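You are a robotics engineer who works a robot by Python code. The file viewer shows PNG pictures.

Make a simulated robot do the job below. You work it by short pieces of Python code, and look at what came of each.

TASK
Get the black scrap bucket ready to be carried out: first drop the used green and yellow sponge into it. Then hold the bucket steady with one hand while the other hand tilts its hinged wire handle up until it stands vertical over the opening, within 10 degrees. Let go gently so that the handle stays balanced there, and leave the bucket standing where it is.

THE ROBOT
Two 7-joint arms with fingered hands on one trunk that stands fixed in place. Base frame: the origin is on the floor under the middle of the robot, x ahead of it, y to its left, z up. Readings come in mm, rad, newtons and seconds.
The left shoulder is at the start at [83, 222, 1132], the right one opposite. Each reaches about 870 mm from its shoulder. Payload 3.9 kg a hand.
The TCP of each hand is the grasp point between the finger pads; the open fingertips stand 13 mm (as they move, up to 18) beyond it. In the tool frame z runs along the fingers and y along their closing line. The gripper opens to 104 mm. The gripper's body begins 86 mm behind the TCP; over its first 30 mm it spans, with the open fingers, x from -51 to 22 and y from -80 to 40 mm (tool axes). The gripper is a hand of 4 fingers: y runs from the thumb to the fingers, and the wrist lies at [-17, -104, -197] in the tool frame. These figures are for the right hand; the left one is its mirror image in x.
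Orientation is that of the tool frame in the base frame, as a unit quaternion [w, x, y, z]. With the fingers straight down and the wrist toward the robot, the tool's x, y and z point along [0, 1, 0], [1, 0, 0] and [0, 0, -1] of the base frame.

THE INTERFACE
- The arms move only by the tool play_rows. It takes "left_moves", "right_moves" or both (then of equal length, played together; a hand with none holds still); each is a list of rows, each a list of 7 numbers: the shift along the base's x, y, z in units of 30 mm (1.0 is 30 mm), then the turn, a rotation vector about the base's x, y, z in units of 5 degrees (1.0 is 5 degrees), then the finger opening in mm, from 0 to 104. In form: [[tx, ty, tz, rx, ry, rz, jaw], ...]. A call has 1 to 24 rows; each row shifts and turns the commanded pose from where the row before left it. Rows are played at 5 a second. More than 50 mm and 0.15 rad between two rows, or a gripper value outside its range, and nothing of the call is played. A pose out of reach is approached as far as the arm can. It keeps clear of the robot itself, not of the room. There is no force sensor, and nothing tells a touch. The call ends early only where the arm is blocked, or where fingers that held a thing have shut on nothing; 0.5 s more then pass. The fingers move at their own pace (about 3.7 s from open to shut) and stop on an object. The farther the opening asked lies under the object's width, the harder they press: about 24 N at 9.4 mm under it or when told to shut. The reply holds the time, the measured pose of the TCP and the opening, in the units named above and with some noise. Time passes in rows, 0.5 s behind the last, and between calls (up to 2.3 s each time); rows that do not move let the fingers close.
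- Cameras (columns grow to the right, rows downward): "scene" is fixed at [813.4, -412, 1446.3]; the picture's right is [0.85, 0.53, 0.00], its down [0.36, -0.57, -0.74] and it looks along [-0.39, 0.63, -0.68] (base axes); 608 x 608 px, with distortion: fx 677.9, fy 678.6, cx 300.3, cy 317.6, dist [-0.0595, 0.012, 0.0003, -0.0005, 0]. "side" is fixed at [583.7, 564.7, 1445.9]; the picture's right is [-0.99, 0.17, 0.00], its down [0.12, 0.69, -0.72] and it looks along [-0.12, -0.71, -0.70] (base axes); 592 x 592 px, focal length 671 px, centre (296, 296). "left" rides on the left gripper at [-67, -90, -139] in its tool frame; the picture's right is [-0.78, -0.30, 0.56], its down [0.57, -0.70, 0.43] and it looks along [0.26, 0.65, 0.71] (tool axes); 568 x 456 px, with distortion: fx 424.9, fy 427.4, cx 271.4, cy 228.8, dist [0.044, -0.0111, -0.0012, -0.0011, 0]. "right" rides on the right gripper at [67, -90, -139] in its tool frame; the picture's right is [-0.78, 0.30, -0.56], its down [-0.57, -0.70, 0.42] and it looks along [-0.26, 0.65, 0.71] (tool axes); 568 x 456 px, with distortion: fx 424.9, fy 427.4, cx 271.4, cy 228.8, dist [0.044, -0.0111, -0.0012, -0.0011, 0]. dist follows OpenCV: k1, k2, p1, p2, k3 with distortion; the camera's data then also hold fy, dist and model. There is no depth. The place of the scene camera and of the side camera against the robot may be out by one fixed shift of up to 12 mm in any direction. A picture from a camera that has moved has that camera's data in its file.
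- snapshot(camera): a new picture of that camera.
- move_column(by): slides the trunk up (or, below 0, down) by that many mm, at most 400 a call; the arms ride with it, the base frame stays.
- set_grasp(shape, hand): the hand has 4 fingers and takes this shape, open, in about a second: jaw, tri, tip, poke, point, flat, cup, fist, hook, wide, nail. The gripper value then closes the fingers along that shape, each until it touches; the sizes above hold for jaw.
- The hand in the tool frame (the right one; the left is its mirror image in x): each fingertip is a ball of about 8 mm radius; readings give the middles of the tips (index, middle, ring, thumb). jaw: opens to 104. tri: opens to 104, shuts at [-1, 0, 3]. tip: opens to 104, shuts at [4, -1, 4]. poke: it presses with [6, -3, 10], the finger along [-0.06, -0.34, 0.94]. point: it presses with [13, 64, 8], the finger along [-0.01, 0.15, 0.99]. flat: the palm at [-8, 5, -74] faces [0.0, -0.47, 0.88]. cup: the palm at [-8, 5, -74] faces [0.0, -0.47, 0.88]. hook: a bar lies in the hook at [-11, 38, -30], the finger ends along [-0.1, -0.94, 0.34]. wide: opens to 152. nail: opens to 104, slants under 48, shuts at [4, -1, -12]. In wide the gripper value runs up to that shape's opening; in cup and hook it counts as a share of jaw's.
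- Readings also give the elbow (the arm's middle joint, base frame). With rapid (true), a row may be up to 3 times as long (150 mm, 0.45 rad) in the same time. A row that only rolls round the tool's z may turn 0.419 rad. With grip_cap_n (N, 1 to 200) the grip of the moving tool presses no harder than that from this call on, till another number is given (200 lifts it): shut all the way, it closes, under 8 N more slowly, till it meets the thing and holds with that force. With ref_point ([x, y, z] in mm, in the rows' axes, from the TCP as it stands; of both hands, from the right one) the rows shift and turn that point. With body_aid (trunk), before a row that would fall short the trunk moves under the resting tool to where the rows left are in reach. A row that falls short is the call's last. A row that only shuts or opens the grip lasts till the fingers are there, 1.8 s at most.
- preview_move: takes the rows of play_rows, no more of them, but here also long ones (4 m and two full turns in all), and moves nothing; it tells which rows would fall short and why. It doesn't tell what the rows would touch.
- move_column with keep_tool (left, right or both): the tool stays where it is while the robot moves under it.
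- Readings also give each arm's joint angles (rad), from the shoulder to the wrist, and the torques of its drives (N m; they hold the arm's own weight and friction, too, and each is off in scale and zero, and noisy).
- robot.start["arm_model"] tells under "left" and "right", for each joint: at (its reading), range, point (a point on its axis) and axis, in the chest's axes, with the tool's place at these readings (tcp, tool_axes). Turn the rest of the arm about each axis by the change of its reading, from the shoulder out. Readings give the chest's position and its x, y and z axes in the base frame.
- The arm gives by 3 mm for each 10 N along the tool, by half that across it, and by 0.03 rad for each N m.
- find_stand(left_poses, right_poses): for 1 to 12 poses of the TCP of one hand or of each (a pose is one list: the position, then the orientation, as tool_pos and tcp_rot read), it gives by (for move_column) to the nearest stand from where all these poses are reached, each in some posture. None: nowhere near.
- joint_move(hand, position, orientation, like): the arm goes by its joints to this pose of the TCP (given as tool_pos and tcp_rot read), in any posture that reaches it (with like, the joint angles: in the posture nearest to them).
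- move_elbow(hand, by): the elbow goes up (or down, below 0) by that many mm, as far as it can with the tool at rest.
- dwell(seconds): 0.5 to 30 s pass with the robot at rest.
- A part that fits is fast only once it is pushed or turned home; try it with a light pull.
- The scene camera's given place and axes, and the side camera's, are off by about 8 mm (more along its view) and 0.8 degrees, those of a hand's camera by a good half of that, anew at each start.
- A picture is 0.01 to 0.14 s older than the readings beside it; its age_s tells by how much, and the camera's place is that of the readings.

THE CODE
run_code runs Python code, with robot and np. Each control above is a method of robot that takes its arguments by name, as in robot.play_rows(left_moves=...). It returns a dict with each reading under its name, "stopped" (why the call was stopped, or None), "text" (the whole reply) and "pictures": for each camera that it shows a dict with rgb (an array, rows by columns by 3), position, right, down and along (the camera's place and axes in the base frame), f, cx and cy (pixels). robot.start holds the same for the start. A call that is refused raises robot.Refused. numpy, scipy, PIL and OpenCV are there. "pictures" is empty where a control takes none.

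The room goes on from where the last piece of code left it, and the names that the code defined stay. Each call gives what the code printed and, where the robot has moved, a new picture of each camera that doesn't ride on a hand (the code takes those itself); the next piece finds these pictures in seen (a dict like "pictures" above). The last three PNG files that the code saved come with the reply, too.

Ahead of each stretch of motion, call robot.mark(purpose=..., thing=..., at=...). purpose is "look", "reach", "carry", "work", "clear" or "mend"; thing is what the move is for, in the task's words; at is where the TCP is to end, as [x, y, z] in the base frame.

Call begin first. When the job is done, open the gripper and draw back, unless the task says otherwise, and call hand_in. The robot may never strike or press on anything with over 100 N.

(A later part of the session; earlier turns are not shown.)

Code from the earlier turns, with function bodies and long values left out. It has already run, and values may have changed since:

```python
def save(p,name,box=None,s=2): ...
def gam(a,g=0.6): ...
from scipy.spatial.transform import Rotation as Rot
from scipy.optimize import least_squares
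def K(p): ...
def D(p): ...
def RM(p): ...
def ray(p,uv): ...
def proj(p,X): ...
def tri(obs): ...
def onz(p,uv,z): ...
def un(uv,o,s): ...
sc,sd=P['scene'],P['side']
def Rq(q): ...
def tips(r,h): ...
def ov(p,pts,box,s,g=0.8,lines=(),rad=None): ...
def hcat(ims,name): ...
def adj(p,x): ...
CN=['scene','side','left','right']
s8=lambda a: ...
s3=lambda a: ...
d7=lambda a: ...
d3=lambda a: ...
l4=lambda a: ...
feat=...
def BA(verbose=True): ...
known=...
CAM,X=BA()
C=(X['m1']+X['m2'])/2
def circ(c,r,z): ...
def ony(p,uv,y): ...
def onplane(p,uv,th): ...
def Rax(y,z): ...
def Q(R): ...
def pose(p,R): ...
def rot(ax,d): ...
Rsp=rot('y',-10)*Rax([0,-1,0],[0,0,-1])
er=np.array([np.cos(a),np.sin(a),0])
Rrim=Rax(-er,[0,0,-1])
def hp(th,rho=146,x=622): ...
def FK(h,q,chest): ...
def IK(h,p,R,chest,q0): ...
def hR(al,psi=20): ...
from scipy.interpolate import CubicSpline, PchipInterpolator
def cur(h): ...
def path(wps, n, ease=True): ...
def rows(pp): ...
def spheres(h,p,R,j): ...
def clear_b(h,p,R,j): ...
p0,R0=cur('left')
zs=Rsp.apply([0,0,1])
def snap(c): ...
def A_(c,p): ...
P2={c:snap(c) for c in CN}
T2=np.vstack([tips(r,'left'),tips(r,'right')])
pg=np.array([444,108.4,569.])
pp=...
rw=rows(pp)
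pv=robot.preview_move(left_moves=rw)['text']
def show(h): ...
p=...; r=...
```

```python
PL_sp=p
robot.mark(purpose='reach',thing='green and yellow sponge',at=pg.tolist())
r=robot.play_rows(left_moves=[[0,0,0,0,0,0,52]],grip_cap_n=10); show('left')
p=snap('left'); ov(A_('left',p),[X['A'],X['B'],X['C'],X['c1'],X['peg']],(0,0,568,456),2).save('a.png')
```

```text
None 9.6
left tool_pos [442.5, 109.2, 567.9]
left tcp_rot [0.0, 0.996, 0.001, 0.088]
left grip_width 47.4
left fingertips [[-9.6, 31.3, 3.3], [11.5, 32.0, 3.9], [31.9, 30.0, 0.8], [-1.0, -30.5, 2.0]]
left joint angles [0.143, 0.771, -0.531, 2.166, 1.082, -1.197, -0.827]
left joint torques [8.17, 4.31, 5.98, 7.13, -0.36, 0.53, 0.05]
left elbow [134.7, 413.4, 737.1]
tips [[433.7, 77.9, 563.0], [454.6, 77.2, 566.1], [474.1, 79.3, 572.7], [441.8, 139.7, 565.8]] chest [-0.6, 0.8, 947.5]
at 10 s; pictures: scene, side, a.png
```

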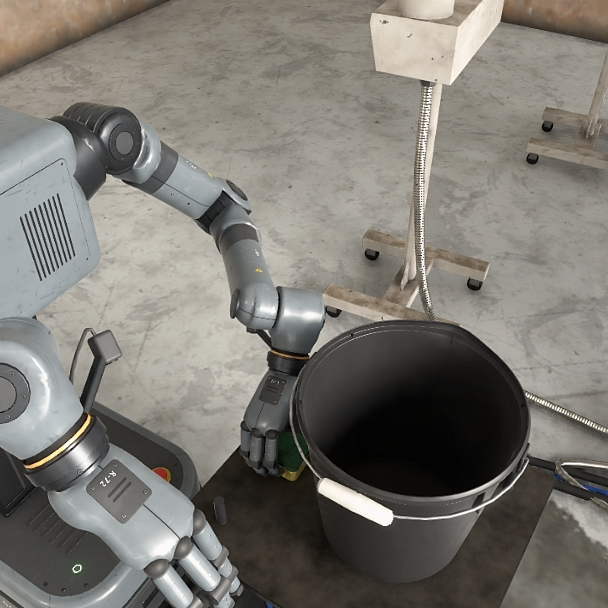

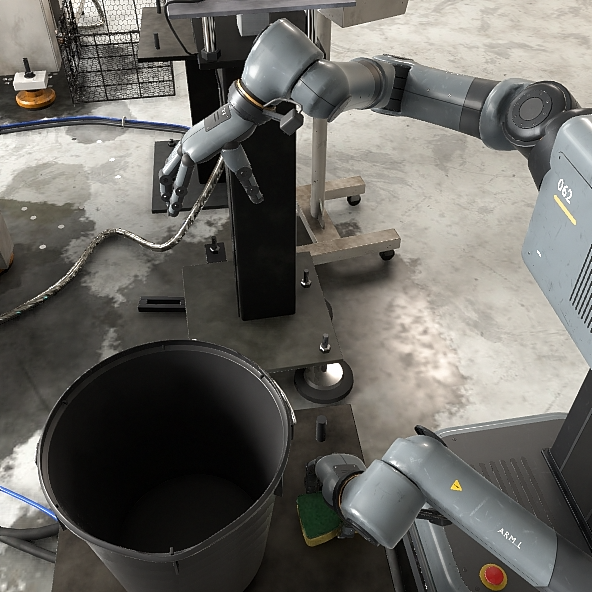

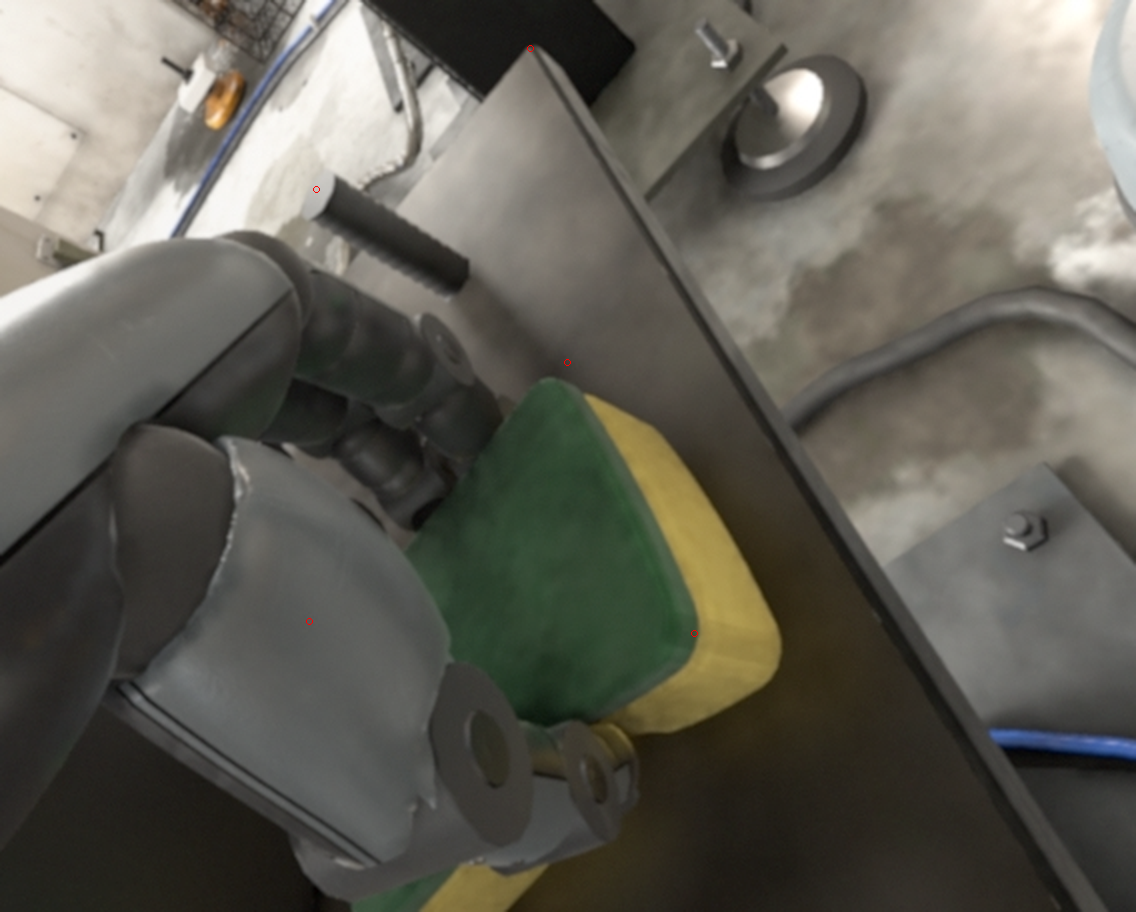

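```python
p0,R0=cur('left')
Rv=Rax([0,-1,0],[0,0,-1])
pdrop=np.array([635,118,835.])
pp=path([(p0,R0,52),(np.array([415,116,720]),Rsp,52),(np.array([418,128,825]),rot('z',4)*rot('y',-7)*Rv,52),(np.array([465,134,880]),rot('z',10)*rot('y',-4)*Rv,52),(np.array([570,126,880]),rot('z',23)*Rv,52),(pdrop,Rrim,52)],22)
rw=rows(pp); print([clear_b('left',*w) for w in pp])
g=np.array([[x,y,z] for x in np.linspace(403,500,8) for y in (75,108,145) for z in (546,580)]); gl=R0.inv().apply(g-p0)
def cl_pts(c):
    rr=np.hypot(c[:,0]-C[0],c[:,1]-C[1])
    prof=np.vstack([np.c_[np.linspace(103,134,60),np.linspace(546,800,60)],[[141,811],[136,811],[149,795],[143,775]]])
    return round(np.min(np.hypot(rr[:,None]-prof[:,0],c[:,2][:,None]-prof[:,1])))
print([cl_pts(w[0]+w[1].apply(gl)) for w in pp])
pv=robot.preview_move(left_moves=rw)['text']; print(pv)
if pv.startswith('every row') and min(cl_pts(w[0]+w[1].apply(gl)) for w in pp)>15:
    robot.mark(purpose='carry',thing='green and yellow sponge',at=pdrop.tolist())
    r=robot.play_rows(left_moves=rw); show('left')
    PL_over=p=snap('left'); ov(A_('left',p),[X['m3'],X['m2'],hp(-3,146,651.5)],(0,0,568,456),2,g=.6).save('a.png')
```

```text
[(53, 11), (53, 17), (55, 17), (56, 15), (54, 15), (52, 11), (48, 11), (52, 11), (51, 9), (45, 8), (41, 8), (48, 8), (50, 8), (56, 8), (56, 8), (54, 0), (55, 12), (59, 12), (66, 12), (69, 12), (73, 12), (77, 12), (78, 12)]
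[44, 45, 48, 52, 54, 55, 55, 53, 38, 30, 31, 27, 27, 39, 41, 40, 45, 50, 53, 51, 55, 61, 63]
every row is in reach
left fingertips at the last pose, as now bent (base frame): [[643.0, 86.0, 831.0], [661.0, 97.0, 831.0], [678.0, 109.0, 834.0], [619.0, 145.0, 832.0]]
None 14.6
left tool_pos [637.2, 118.0, 836.5]
left tcp_rot [-0.001, 0.967, 0.255, 0.0]
left grip_width 51.0
left fingertips [[-10.5, 31.6, 3.8], [11.7, 31.3, 3.7], [31.6, 26.4, -0.3], [0.2, -37.2, 3.0]]
left joint angles [0.976, 0.73, -0.424, 1.635, 1.337, -1.52, -0.237]
left joint torques [15.95, 6.48, 7.73, 4.75, -0.59, 0.69, 0.07]
left elbow [325.8, 363.2, 867.3]
tips [[643.6, 85.3, 832.6], [662.8, 96.5, 832.7], [677.7, 110.6, 836.8], [619.0, 150.5, 833.6]] chest [-0.0, 0.0, 947.4]
at 15 s; pictures: scene, side, a.png
```

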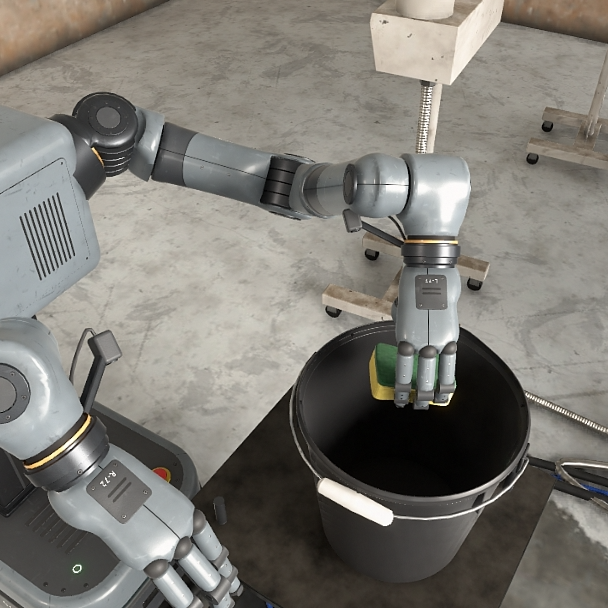

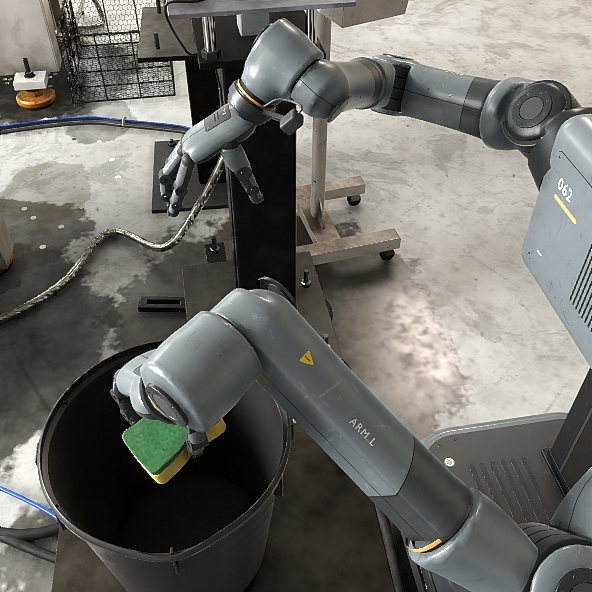

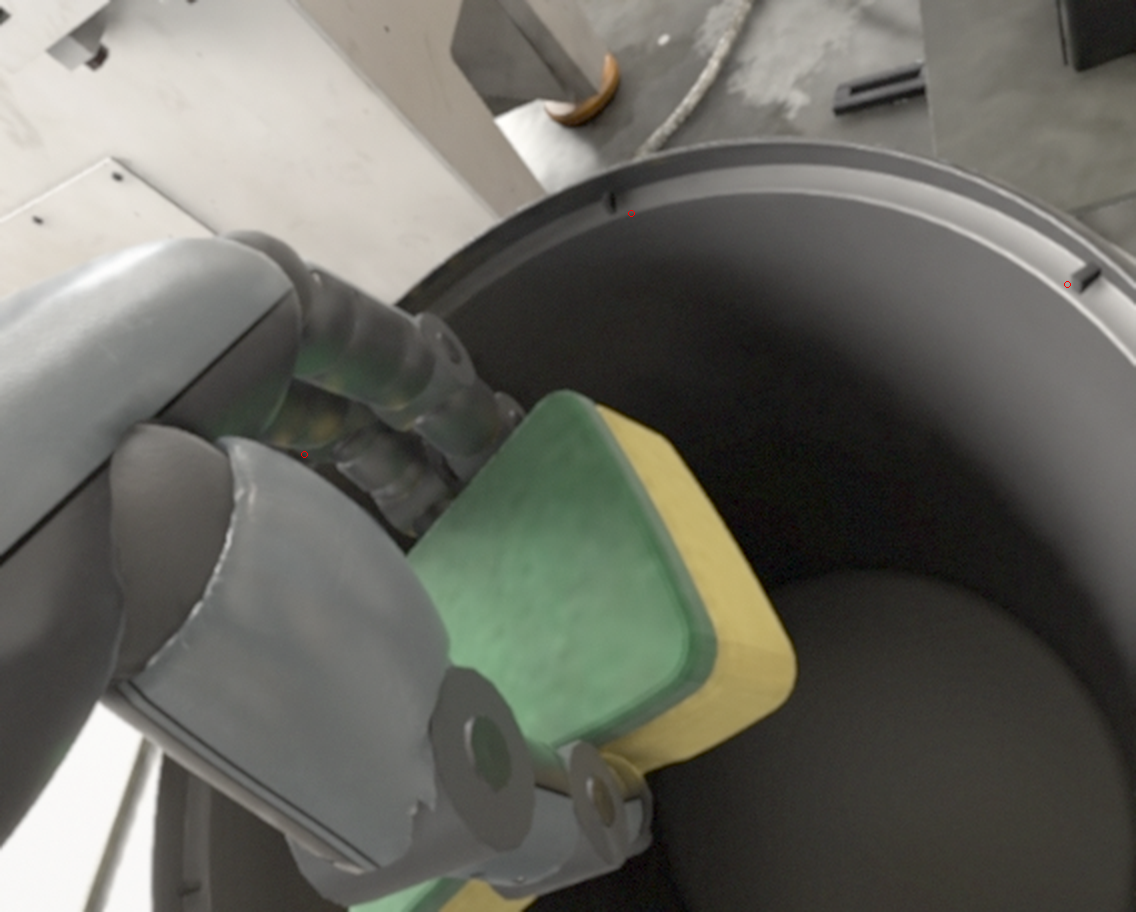

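```python
robot.mark(purpose='clear',thing='green and yellow sponge',at=pdrop.tolist())
r=robot.play_rows(left_moves=[[0,0,0,0,0,0,88]]); show('left')
P3={c:snap(c) for c in CN}; T3=np.vstack([tips(r,'left'),tips(r,'right')])
ov(A_('left',P3['left']),[X['m3'],X['m2'],X['m1']]+list(T3[:4]),(0,0,568,456),2.5,g=.6).save('a.png')
ov(A_('side',P3['side']),[X['m3'],X['m2'],X['m1'],X['rib']],(20,320,320,592),4,g=.6).save('b.png')
ov(A_('left',P2['left']),[X['rib'],X['m1']],(300,30,430,260),5,g=.5).save('c.png')
```

```text
None 15.5
left tool_pos [637.1, 118.2, 836.5]
left tcp_rot [0.0, 0.967, 0.255, 0.0]
left grip_width 87.0
left fingertips [[-12.1, 51.6, 3.7], [11.1, 50.9, 3.9], [33.1, 52.1, -0.1], [0.3, -52.9, 3.1]]
left joint angles [0.976, 0.73, -0.424, 1.637, 1.335, -1.518, -0.237]
left joint torques [16.44, 5.97, 7.69, 4.48, -0.53, 0.63, 0.05]
left elbow [324.8, 364.2, 866.3]
tips [[652.0, 67.3, 832.8], [671.9, 79.4, 832.6], [691.6, 89.2, 836.6], [611.3, 164.4, 833.4]] chest [0.1, 0.1, 947.4]
at 16 s; pictures: scene, side, a.png, b.png, c.png
```

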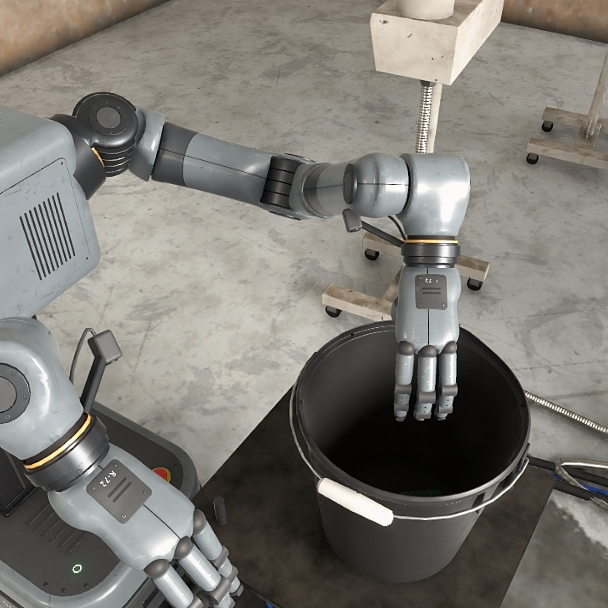

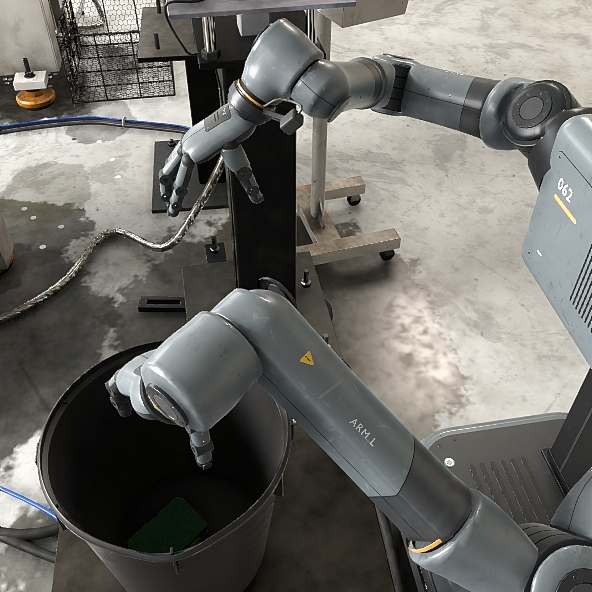

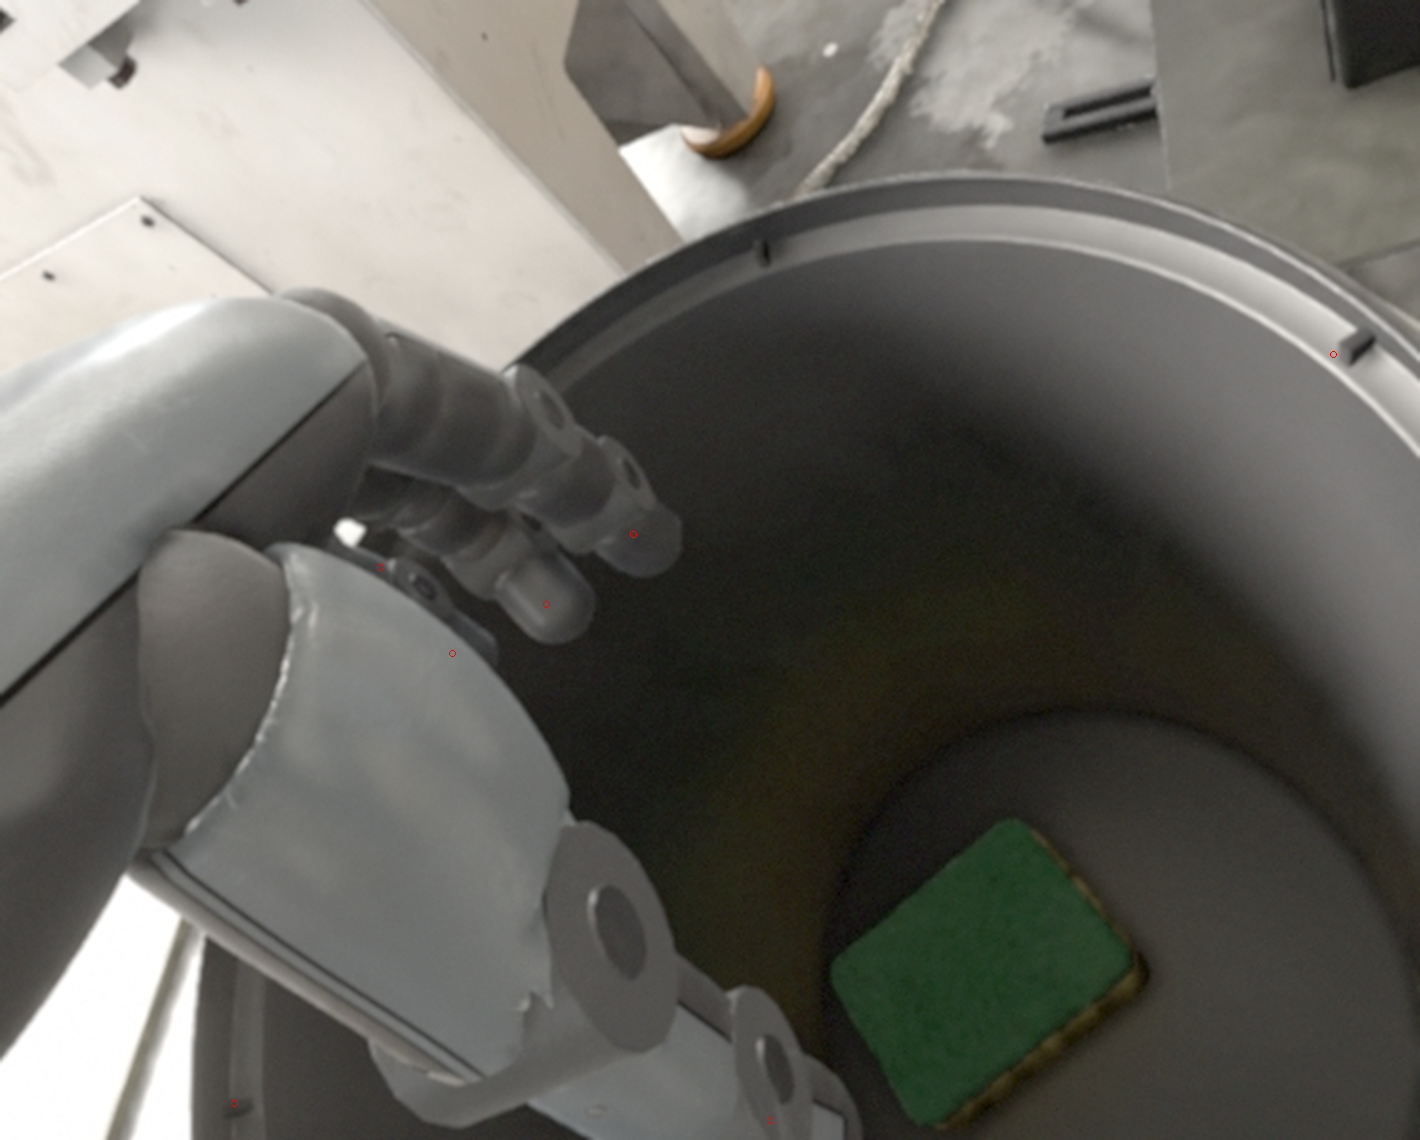

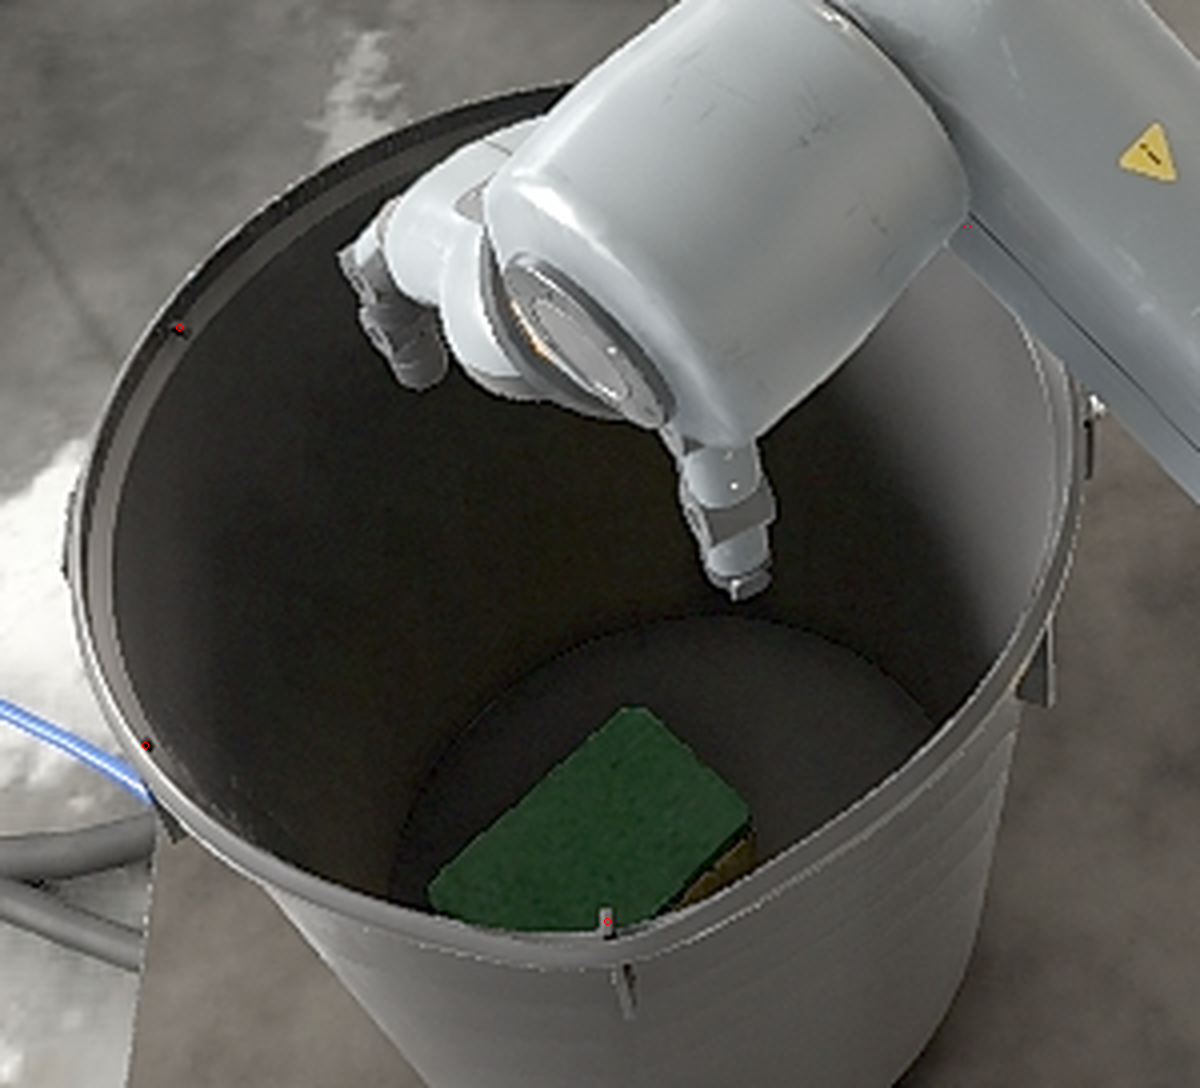

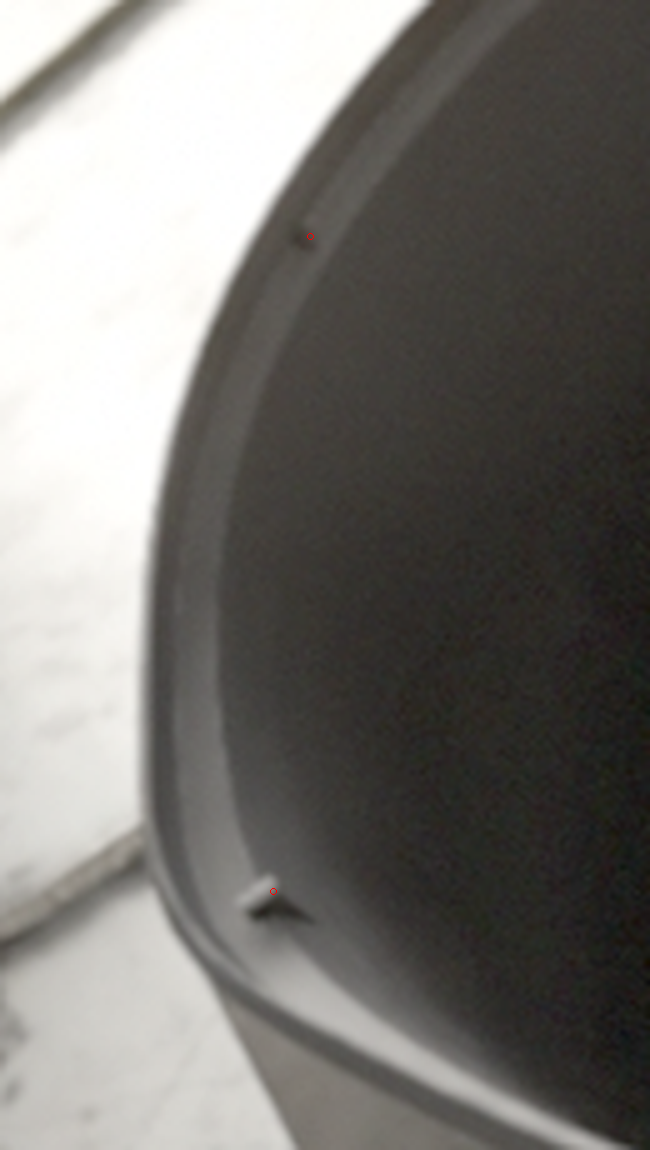

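```python
l3=lambda a:('left',P3['left'],un(a,(0,0),2.5))
feat['m1']+=[l3((236,1109)),('left',P2['left'],un((302,238),(300,30),5))]
feat['m2']+=[l3((1355,346))]
feat['m4']=[l3((763,252)),('side',sd,un((574,109),(20,320),4))]
feat['c1']+=[('left',PL_sp,un((533,46),(0,0),2))]; feat['peg']+=[('left',PL_sp,un((318,196),(0,0),2))]
feat['rib']+=[('left',P2['left'],un((262,897),(300,30),5))]
known+=[('scene',sc,T2[3],un((128,275),(335,160),6),1),('scene',sc,T2[0],un((598,471),(335,160),6),1),
('side',sd,T2[7],un((642,290),(150,150),6),1),('side',sd,T2[4],un((143,368),(150,150),6),1),('side',sd,T3[3],un((737,562),(20,320),4),1.5),('side',sd,T3[2],un((418,360),(20,320),4),1.5),
('left',P3['left'],T3[0],un((640,537),(0,0),2.5),2),('left',P3['left'],T3[1],un((553,604),(0,0),2.5),2)]
CAM,X=BA()
S=adj(sc,CAM['scene']);Sd=adj(sd,CAM['side']);L3=A_('left',P3['left'])
M=np.array([X[k] for k in ('m1','m2','m3','m4','rib')]); ang=np.radians([30,210,-30,-90,90])
s=least_squares(lambda v:(M[:,:2]-v[:2]-v[2]*np.c_[np.cos(ang+v[3]),np.sin(ang+v[3])]).ravel(),[650,110,135,0]); print(s.x,np.degrees(s.x[3]),s.fun)
C=np.r_[s.x[:2],M[:4,2].mean()]
print('hinge far',ony(S,un((822,622),(410,370),7),C[1]),'near',ony(Sd,un((243,228),(260,390),7),C[1]))
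lines=[circ(C,140,C[2]+7),circ(C,131,C[2]-5)]
ov(L3,M[:4],(0,0,568,456),2.5,g=.6,lines=[l[55:] for l in lines]+[l[:12] for l in lines]).save('a.png')
```

```text
23.077465026139453
scene [0.1 6.5 7.6] [ 0.3 -0.3 -0.6]
side [ 1.3 -2.8  2.7] [ 0.2 -0.2  0.1]
left [1.6 1.1 0.6] [ 0.1 -0.2 -0.1]
right [ 8.  -2.6 -0.2] [-0.1 -0.3 -0. ]
A [403.2  76.7 579.8]
B [403.8 142.2 580.5]
C [497.9  76.  578.5]
peg [440.7 -24.5 599.1]
c1 [379.  -83.1 546.9]
c2 [840.9 300.2 547.1]
rib [651.1 245.1 802.9]
m1 [767.6 177.4 803.2]
m2 [533.   41.7 803.5]
m3 [768.8  40.8 802.8]
m4 [651.8 -30.1 800.6]
[650.8 108.6 136.4   0. ] 0.09739051214700271 [-1.3  0.3  0.2  1.5 -0.3  0.3  0.8 -2.2  0.6  0.1]
hinge far [796.7 108.6 796.9] near [504.9 108.6 793.8]
at 16 s; pictures: a.png
```

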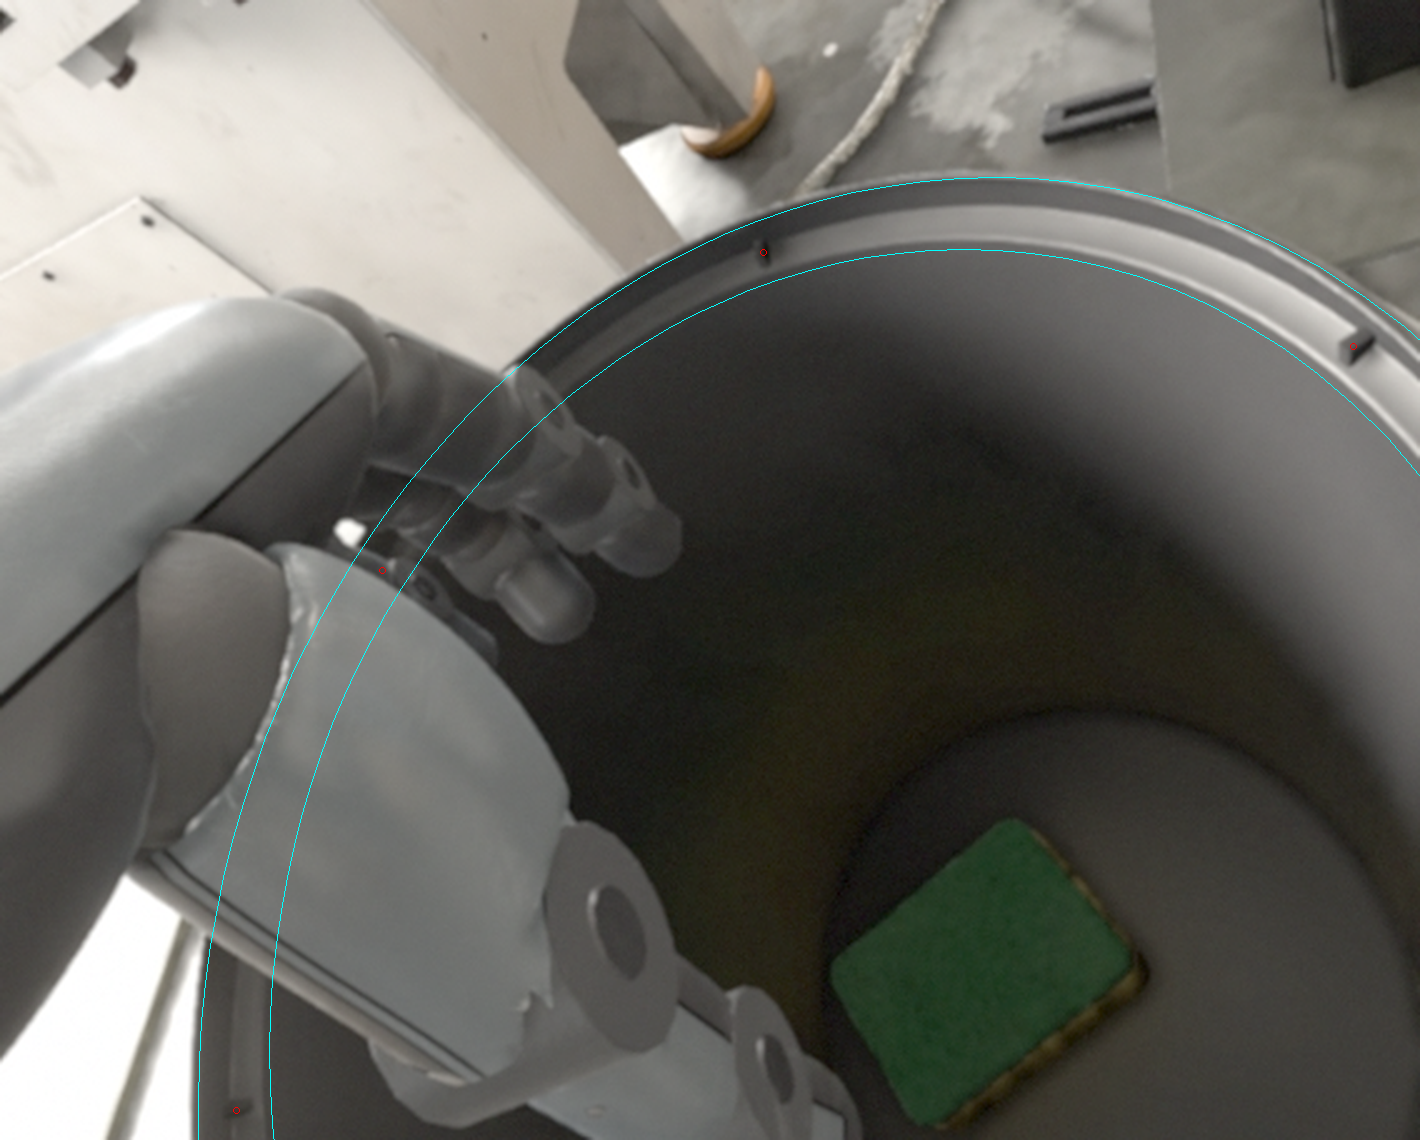

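```python
H=np.array([C[0],C[1],795.3])
p0,R0=cur('left')
rp=lambda rr,z: np.r_[C[:2],z]+rr*er
prim=rp(134.5,791)
pp=path([(p0,R0,88),(rp(100,837),Rrim,60),(rp(130,820),Rrim,48),(prim,Rrim,44)],11)
rw=rows(pp); print([clear_b('left',*w) for w in pp])
pv=robot.preview_move(left_moves=rw)['text']; print(pv)
if pv.startswith('every row'):
    robot.mark(purpose='reach',thing='black scrap bucket',at=prim.tolist())
    r=robot.play_rows(left_moves=rw); show('left')
    print(np.linalg.norm(tips(r,'left')[:,:2]-C[:2],axis=1))
    p=snap('left'); ov(A_('left',p),M,(0,0,568,456),2,g=.6,lines=[circ(C,141,810)]).save('a.png')
```

```text
[(63, 12), (59, 12), (50, 12), (36, 12), (23, 12), (14, 12), (12, 12), (11, 12), (12, 12), (7, 12), (8, 12), (9, 12)]
every row is in reach
left fingertips at the last pose, as now bent (base frame): [[598.0, 175.0, 786.0], [618.0, 186.0, 786.0], [638.0, 197.0, 789.0], [556.0, 271.0, 787.0]]
None 18.1
left tool_pos [582.9, 224.2, 788.9]
left tcp_rot [-0.001, 0.966, 0.259, -0.001]
left grip_width 43.5
left fingertips [[-9.2, 30.2, 4.0], [11.9, 29.4, 4.3], [32.4, 30.1, -0.3], [-0.4, -29.6, 3.0]]
left joint angles [0.632, 0.925, -0.211, 1.852, 1.435, -1.515, -0.36]
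left joint torques [13.75, 7.76, 7.67, 4.69, -0.44, 0.61, 0.05]
left elbow [248.2, 433.0, 833.8]
tips [[590.0, 193.5, 784.8], [607.9, 204.7, 784.5], [626.0, 214.3, 789.1], [567.7, 249.6, 786.0]] chest [0.1, 0.1, 947.4]
[104.4 105.2 108.6 163.7]
at 18 s; pictures: scene, side, a.png
```

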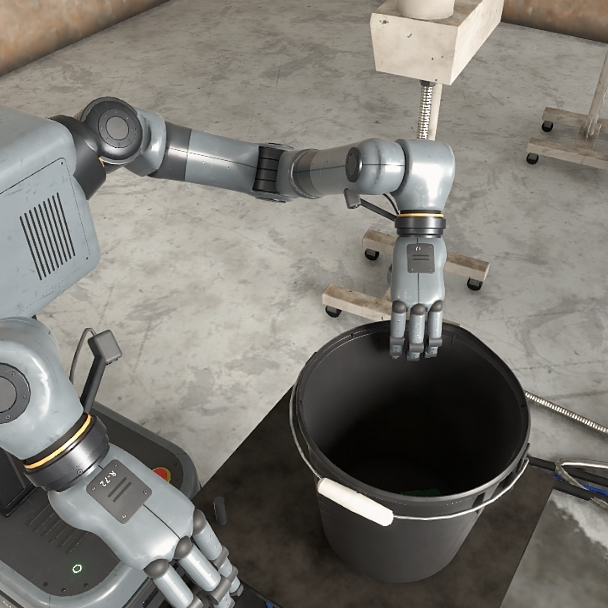

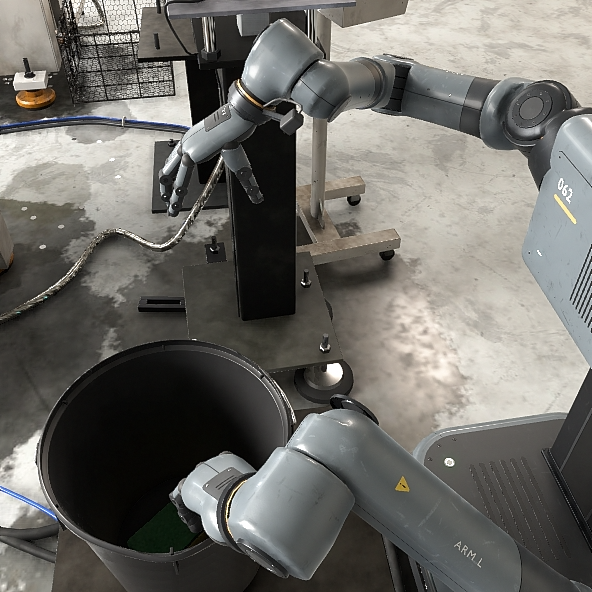

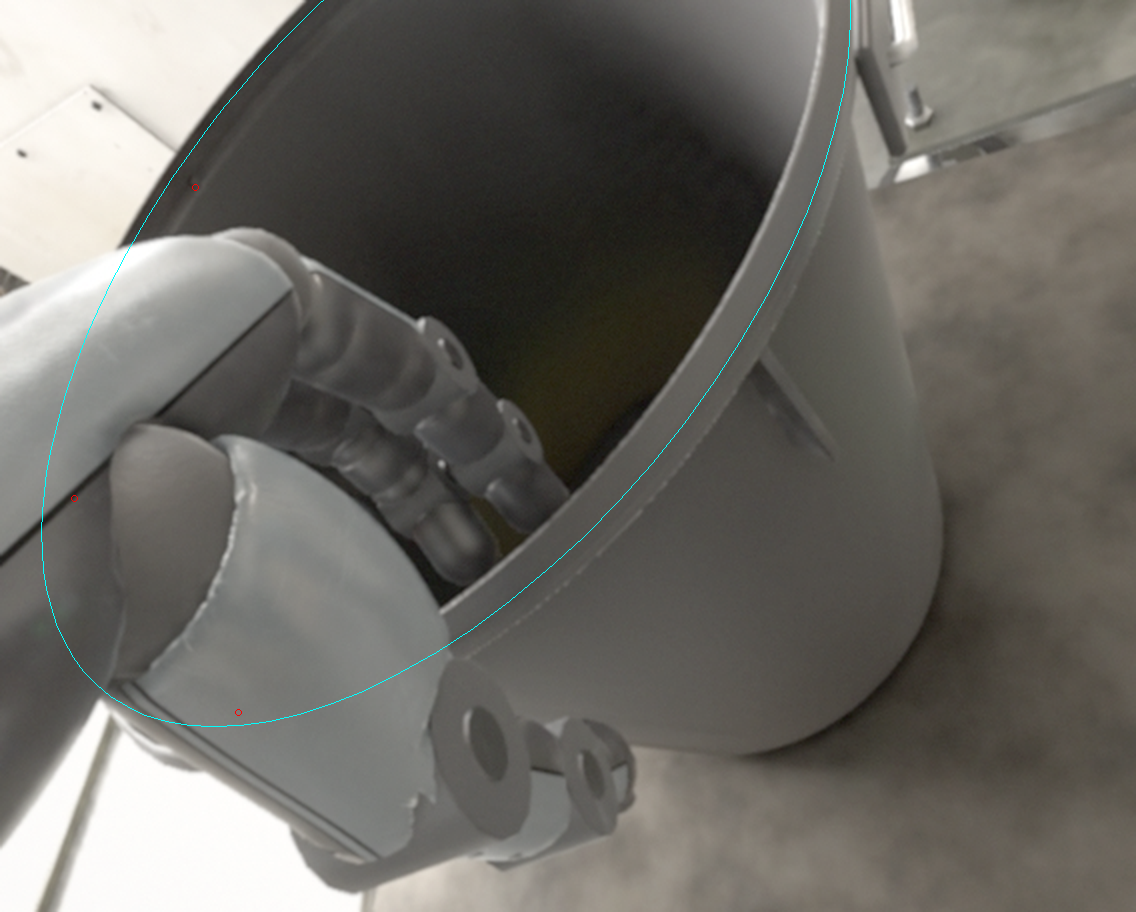

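```python
PL_rim=p
robot.mark(purpose='reach',thing='black scrap bucket',at=prim.tolist())
r=robot.play_rows(left_moves=[[0,0,0,0,0,0,0]],grip_cap_n=14); show('left')
print(np.linalg.norm(tips(r,'left')[:,:2]-C[:2],axis=1))
P4={c:snap(c) for c in CN}
ov(A_('left',P4['left']),M,(0,0,568,456),2,g=.6,lines=[circ(C,141,810)]).save('a.png')
hcat([ov(A_('scene',P4['scene']),M,(270,300,550,600),3,g=.6,lines=[circ(C,141,812),circ(C,103,547)]),ov(A_('side',P4['side']),M,(20,320,320,592),3,g=.6,lines=[circ(C,141,812)])],'b.png')
```

```text
None 20.4
left tool_pos [583.2, 224.0, 788.7]
left tcp_rot [0.0, 0.966, 0.26, 0.001]
left grip_width 3.6
left fingertips [[-7.1, 6.3, 4.5], [10.9, 7.8, 4.2], [30.8, 11.8, -0.3], [-0.1, -9.0, 2.6]]
left joint angles [0.63, 0.925, -0.209, 1.852, 1.435, -1.513, -0.361]
left joint torques [12.96, 8.07, 8.17, 4.58, -0.57, 0.5, -0.02]
left elbow [248.2, 433.0, 833.8]
tips [[580.2, 215.0, 784.2], [596.6, 222.7, 784.5], [615.8, 229.3, 789.1], [578.6, 231.7, 786.1]] chest [0.2, 0.1, 947.3]
[127.7 126.4 125.6 142.7]
at 20 s; pictures: scene, side, a.png, b.png
```

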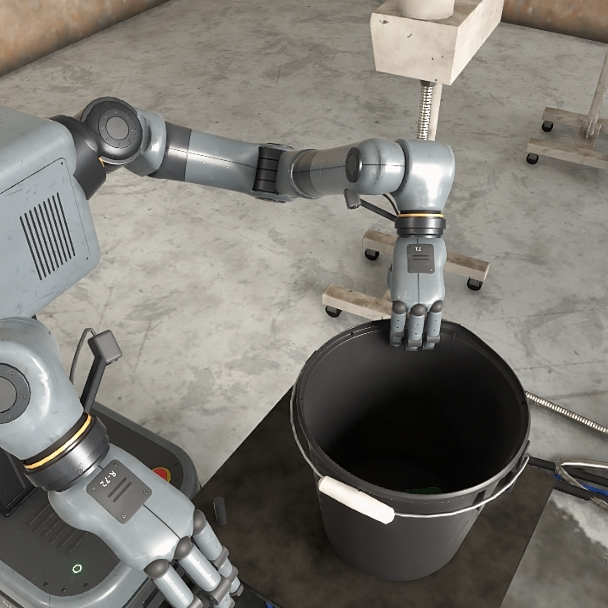

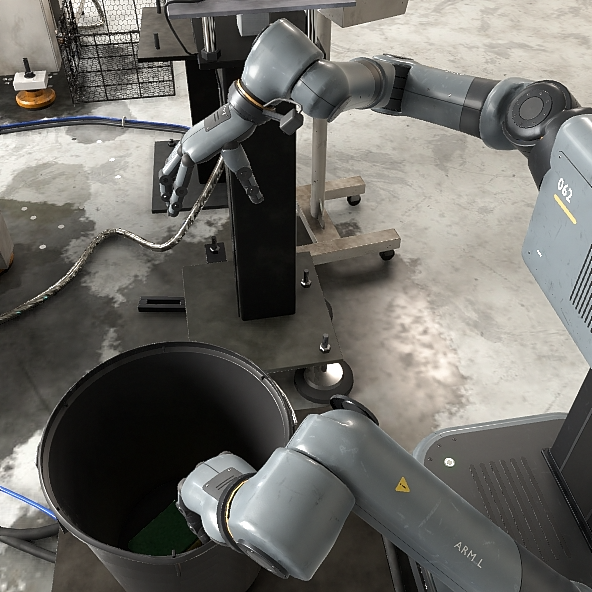

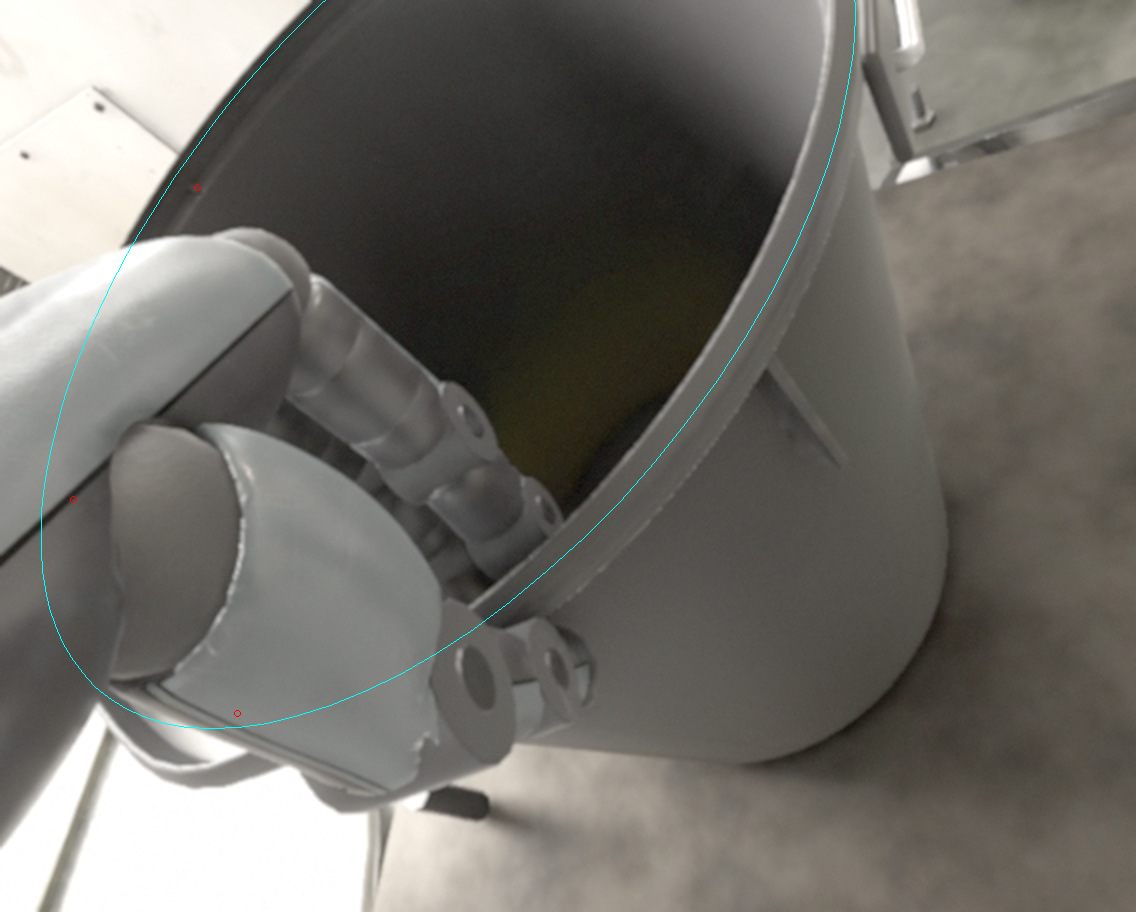

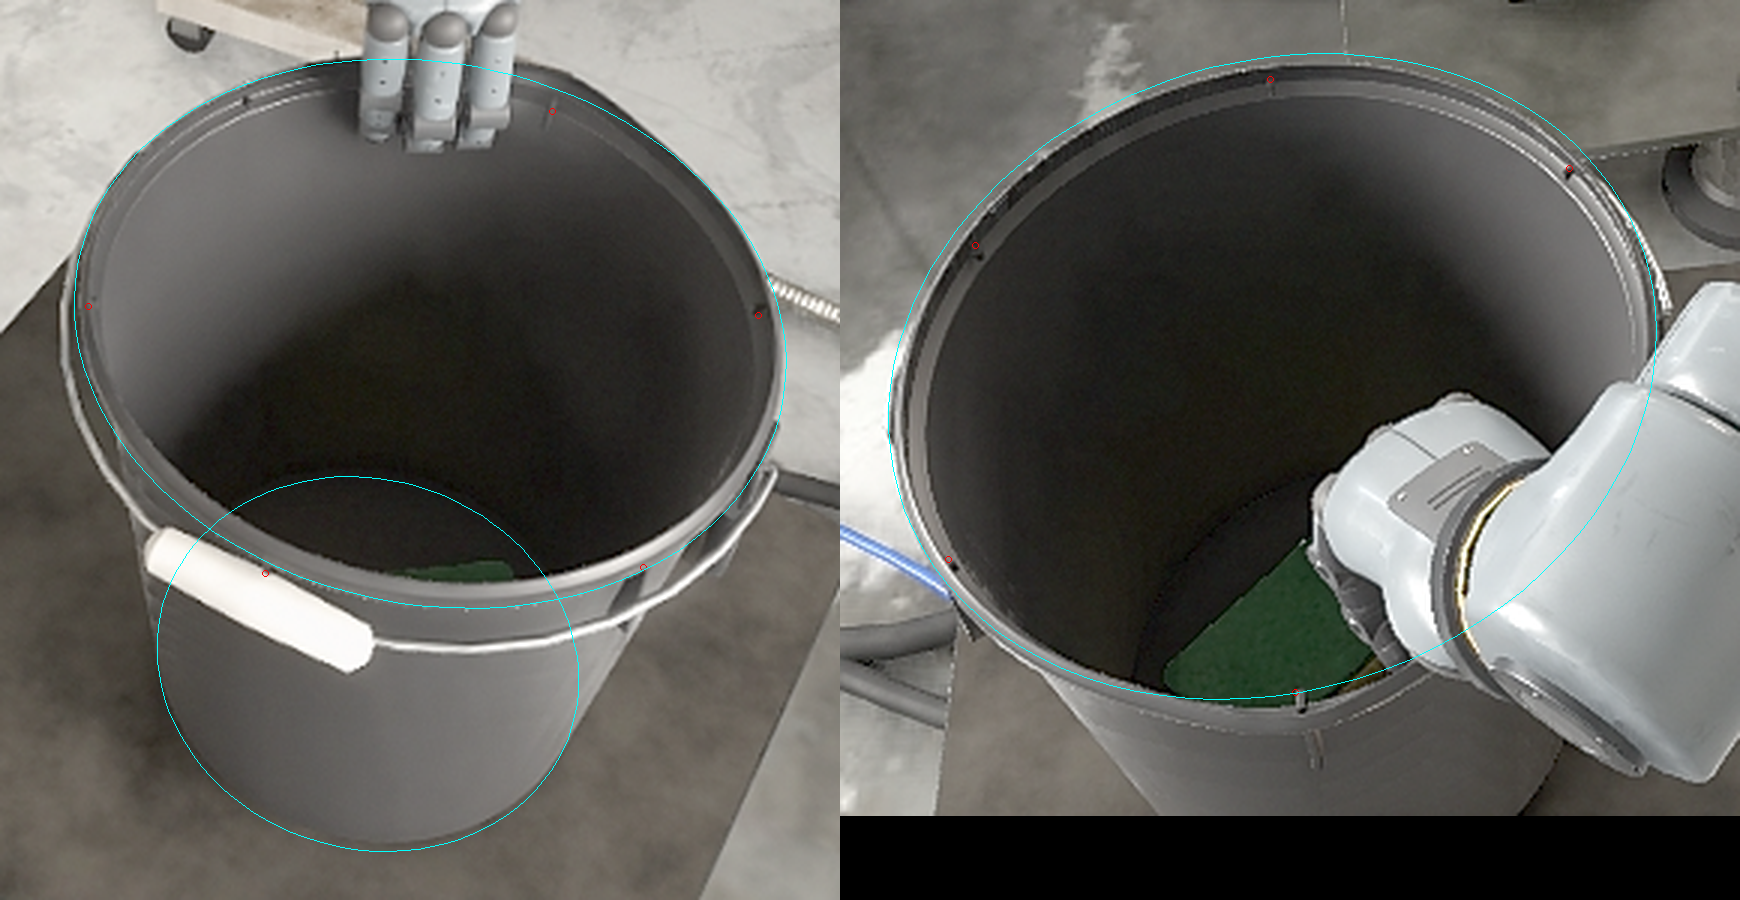

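```python
from scipy.ndimage import gaussian_filter, map_coordinates
def gray(p,s=1.0): return gaussian_filter(np.sqrt(p['rgb'].astype(float).mean(2)/255),s)
def ring(rs,zs_,a0,a1):
    t=np.radians(np.arange(a0,a1,.5)); return np.vstack([np.c_[C[0]+rr*np.cos(t),C[1]+rr*np.sin(t),0*t+z] for rr in rs for z in zs_])
def bucket_T(Pa,Pb,sets,dof6=True,v0=np.zeros(6)):
    c0=np.r_[C[:2],795.]; v=np.array(v0,float)
    for sg in (2.5,1.0):
        dat=[]
        for c,pts in sets:
            ga=gray(Pa[c],sg)-gray(Pa[c],4*sg); gb=gray(Pb[c],sg)-gray(Pb[c],4*sg)
            uv=proj(A_(c,Pa[c]),pts); dat.append((A_(c,Pb[c]),pts,map_coordinates(ga,uv.T[::-1],order=1),gb))
        def f(v):
            w=v.copy()
            if not dof6: w[2:5]=0
            R=Rot.from_rotvec(np.radians(w[3:]))
            return np.concatenate([map_coordinates(gb,proj(p,c0+w[:3]+R.apply(pts-c0)).T[::-1],order=1)-ia for p,pts,ia,gb in dat])
        s=least_squares(f,v,loss='soft_l1',f_scale=.02); v=s.x
    return np.round(v,2).tolist(),s.cost
sets=[('scene',ring(np.arange(126,160,2),[802],-215,95)),('scene',ring(np.arange(96,112,2),[547],-140,-10)),('side',ring(np.arange(126,152,2),[804],-165,95))]
print(bucket_T(P2,P4,sets)); print(bucket_T(P2,P4,sets,False))
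```

```text
([-0.95, 2.86, -0.07, 0.01, -0.03, 0.22], np.float64(1.5132918351487112))
([-0.94, 2.84, -4.0, 0.0, 0.0, 0.22], np.float64(1.5200592999719866))
at 20 s; pictures: none, as the robot has not moved
```

```python
C0=C.copy(); M0=M.copy(); sh=np.array([-.95,2.85,0]); C=C0+sh; M=M0+sh; H=np.array([C[0],C[1],796.])
PSI=17
def tcp_from_thumb(t,R,j): return np.array(t,float)-R.apply([0,-(j/2+8),3])
p0,R0=cur('right')
Rg=hR(10,PSI); J=54
th_in=np.array([624,H[1]-148,762.])
pin=tcp_from_thumb(th_in,Rg,J); ppre=pin-35*np.array([np.sin(np.radians(PSI)),np.cos(np.radians(PSI)),0])
print(pin,ppre,np.degrees((Rg*R0.inv()).magnitude()))
pp=path([(p0,R0,104),(ppre,Rg,J)],17)
print([clear_b('right',*w) for w in pp])
rw=rows(pp); print(np.linalg.norm(np.array(rw)[:,3:6],axis=1).max())
print(robot.preview_move(right_moves=rw)['text'])
full=[pp[0],pp[6],pp[10],pp[-1],(pin,Rg,J)]+[(hp(t,146,624),hR(t,PSI),22) for t in (15,30,45,60,75,90)]+[(hp(90,185,612),hR(90,PSI),60),(np.array([560,0,1010.]),hR(80,PSI),60)]
print(robot.preview_move(right_moves=rows(full))['text'])
q=np.array(r['right_joint angles']); ch=np.array(r['chest position'])
for w in full:
    q,e=IK('right',w[0],w[1],ch,q); print(np.round(q,2).tolist(),round(e,1),FK('right',q,ch)[0][[3,5]].round().tolist())
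```

```text
[623.1 -33.3 797. ] [612.9 -66.8 797. ] 105.85945370338041
[(183, 0), (180, 0), (171, 0), (158, 0), (145, 0), (132, 0), (120, 0), (109, 0), (98, 0), (88, 0), (78, 0), (68, 0), (58, 0), (49, 0), (38, 0), (31, 0), (27, 0), (25, 0)]
1.5030754075530766
every row is in reach
right fingertips at the last pose, as now bent (base frame): [[602.0, -50.0, 855.0], [624.0, -56.0, 857.0], [646.0, -66.0, 859.0], [613.0, -76.0, 738.0]]
every row is in reach
right fingertips at the last pose, as now bent (base frame): [[549.0, 59.0, 1015.0], [571.0, 59.0, 1021.0], [593.0, 57.0, 1032.0], [560.0, -59.0, 1000.0]]
[0.79, 1.19, -0.4, 2.18, 1.06, -1.61, 0.93] 0.0 [[239.0, -463.0, 907.0], [459.0, -243.0, 1072.0]]
[0.31, 1.03, -0.18, 2.29, 0.88, -0.95, 0.61] 0.0 [[172.0, -461.0, 813.0], [432.0, -285.0, 971.0]]
[0.18, 0.77, -0.12, 2.15, 1.38, -0.55, -0.22] 0.0 [[150.0, -418.0, 747.0], [463.0, -303.0, 863.0]]
[0.41, 0.16, 0.2, 1.48, 2.08, -1.28, -1.4] 0.0 [[221.0, -262.0, 699.0], [572.0, -275.0, 728.0]]
[0.45, 0.11, 0.16, 1.44, 2.04, -1.24, -1.43] 0.0 [[230.0, -248.0, 702.0], [582.0, -241.0, 728.0]]
[0.48, 0.17, 0.12, 1.56, 1.97, -1.16, -1.29] 0.0 [[238.0, -261.0, 709.0], [583.0, -243.0, 783.0]]
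[0.58, 0.3, 0.0, 1.69, 1.76, -1.11, -1.04] 0.0 [[264.0, -288.0, 734.0], [583.0, -234.0, 875.0]]
[0.74, 0.39, -0.12, 1.74, 1.56, -1.15, -0.81] 0.0 [[300.0, -300.0, 775.0], [583.0, -202.0, 962.0]]
[0.95, 0.43, -0.26, 1.69, 1.41, -1.26, -0.64] 0.0 [[338.0, -291.0, 827.0], [583.0, -148.0, 1037.0]]
[1.19, 0.4, -0.41, 1.56, 1.32, -1.39, -0.55] 0.0 [[367.0, -260.0, 885.0], [583.0, -77.0, 1096.0]]
[1.42, 0.3, -0.56, 1.34, 1.26, -1.51, -0.53] 0.0 [[380.0, -209.0, 943.0], [583.0, 7.0, 1135.0]]
[1.49, 0.31, -0.53, 1.33, 1.29, -1.56, -0.5] 0.0 [[381.0, -205.0, 965.0], [571.0, 7.0, 1174.0]]
[1.21, 0.52, -0.24, 1.78, 1.43, -1.66, -0.41] 0.0 [[365.0, -295.0, 907.0], [519.0, -136.0, 1182.0]]
at 20 s; pictures: scene, side
```

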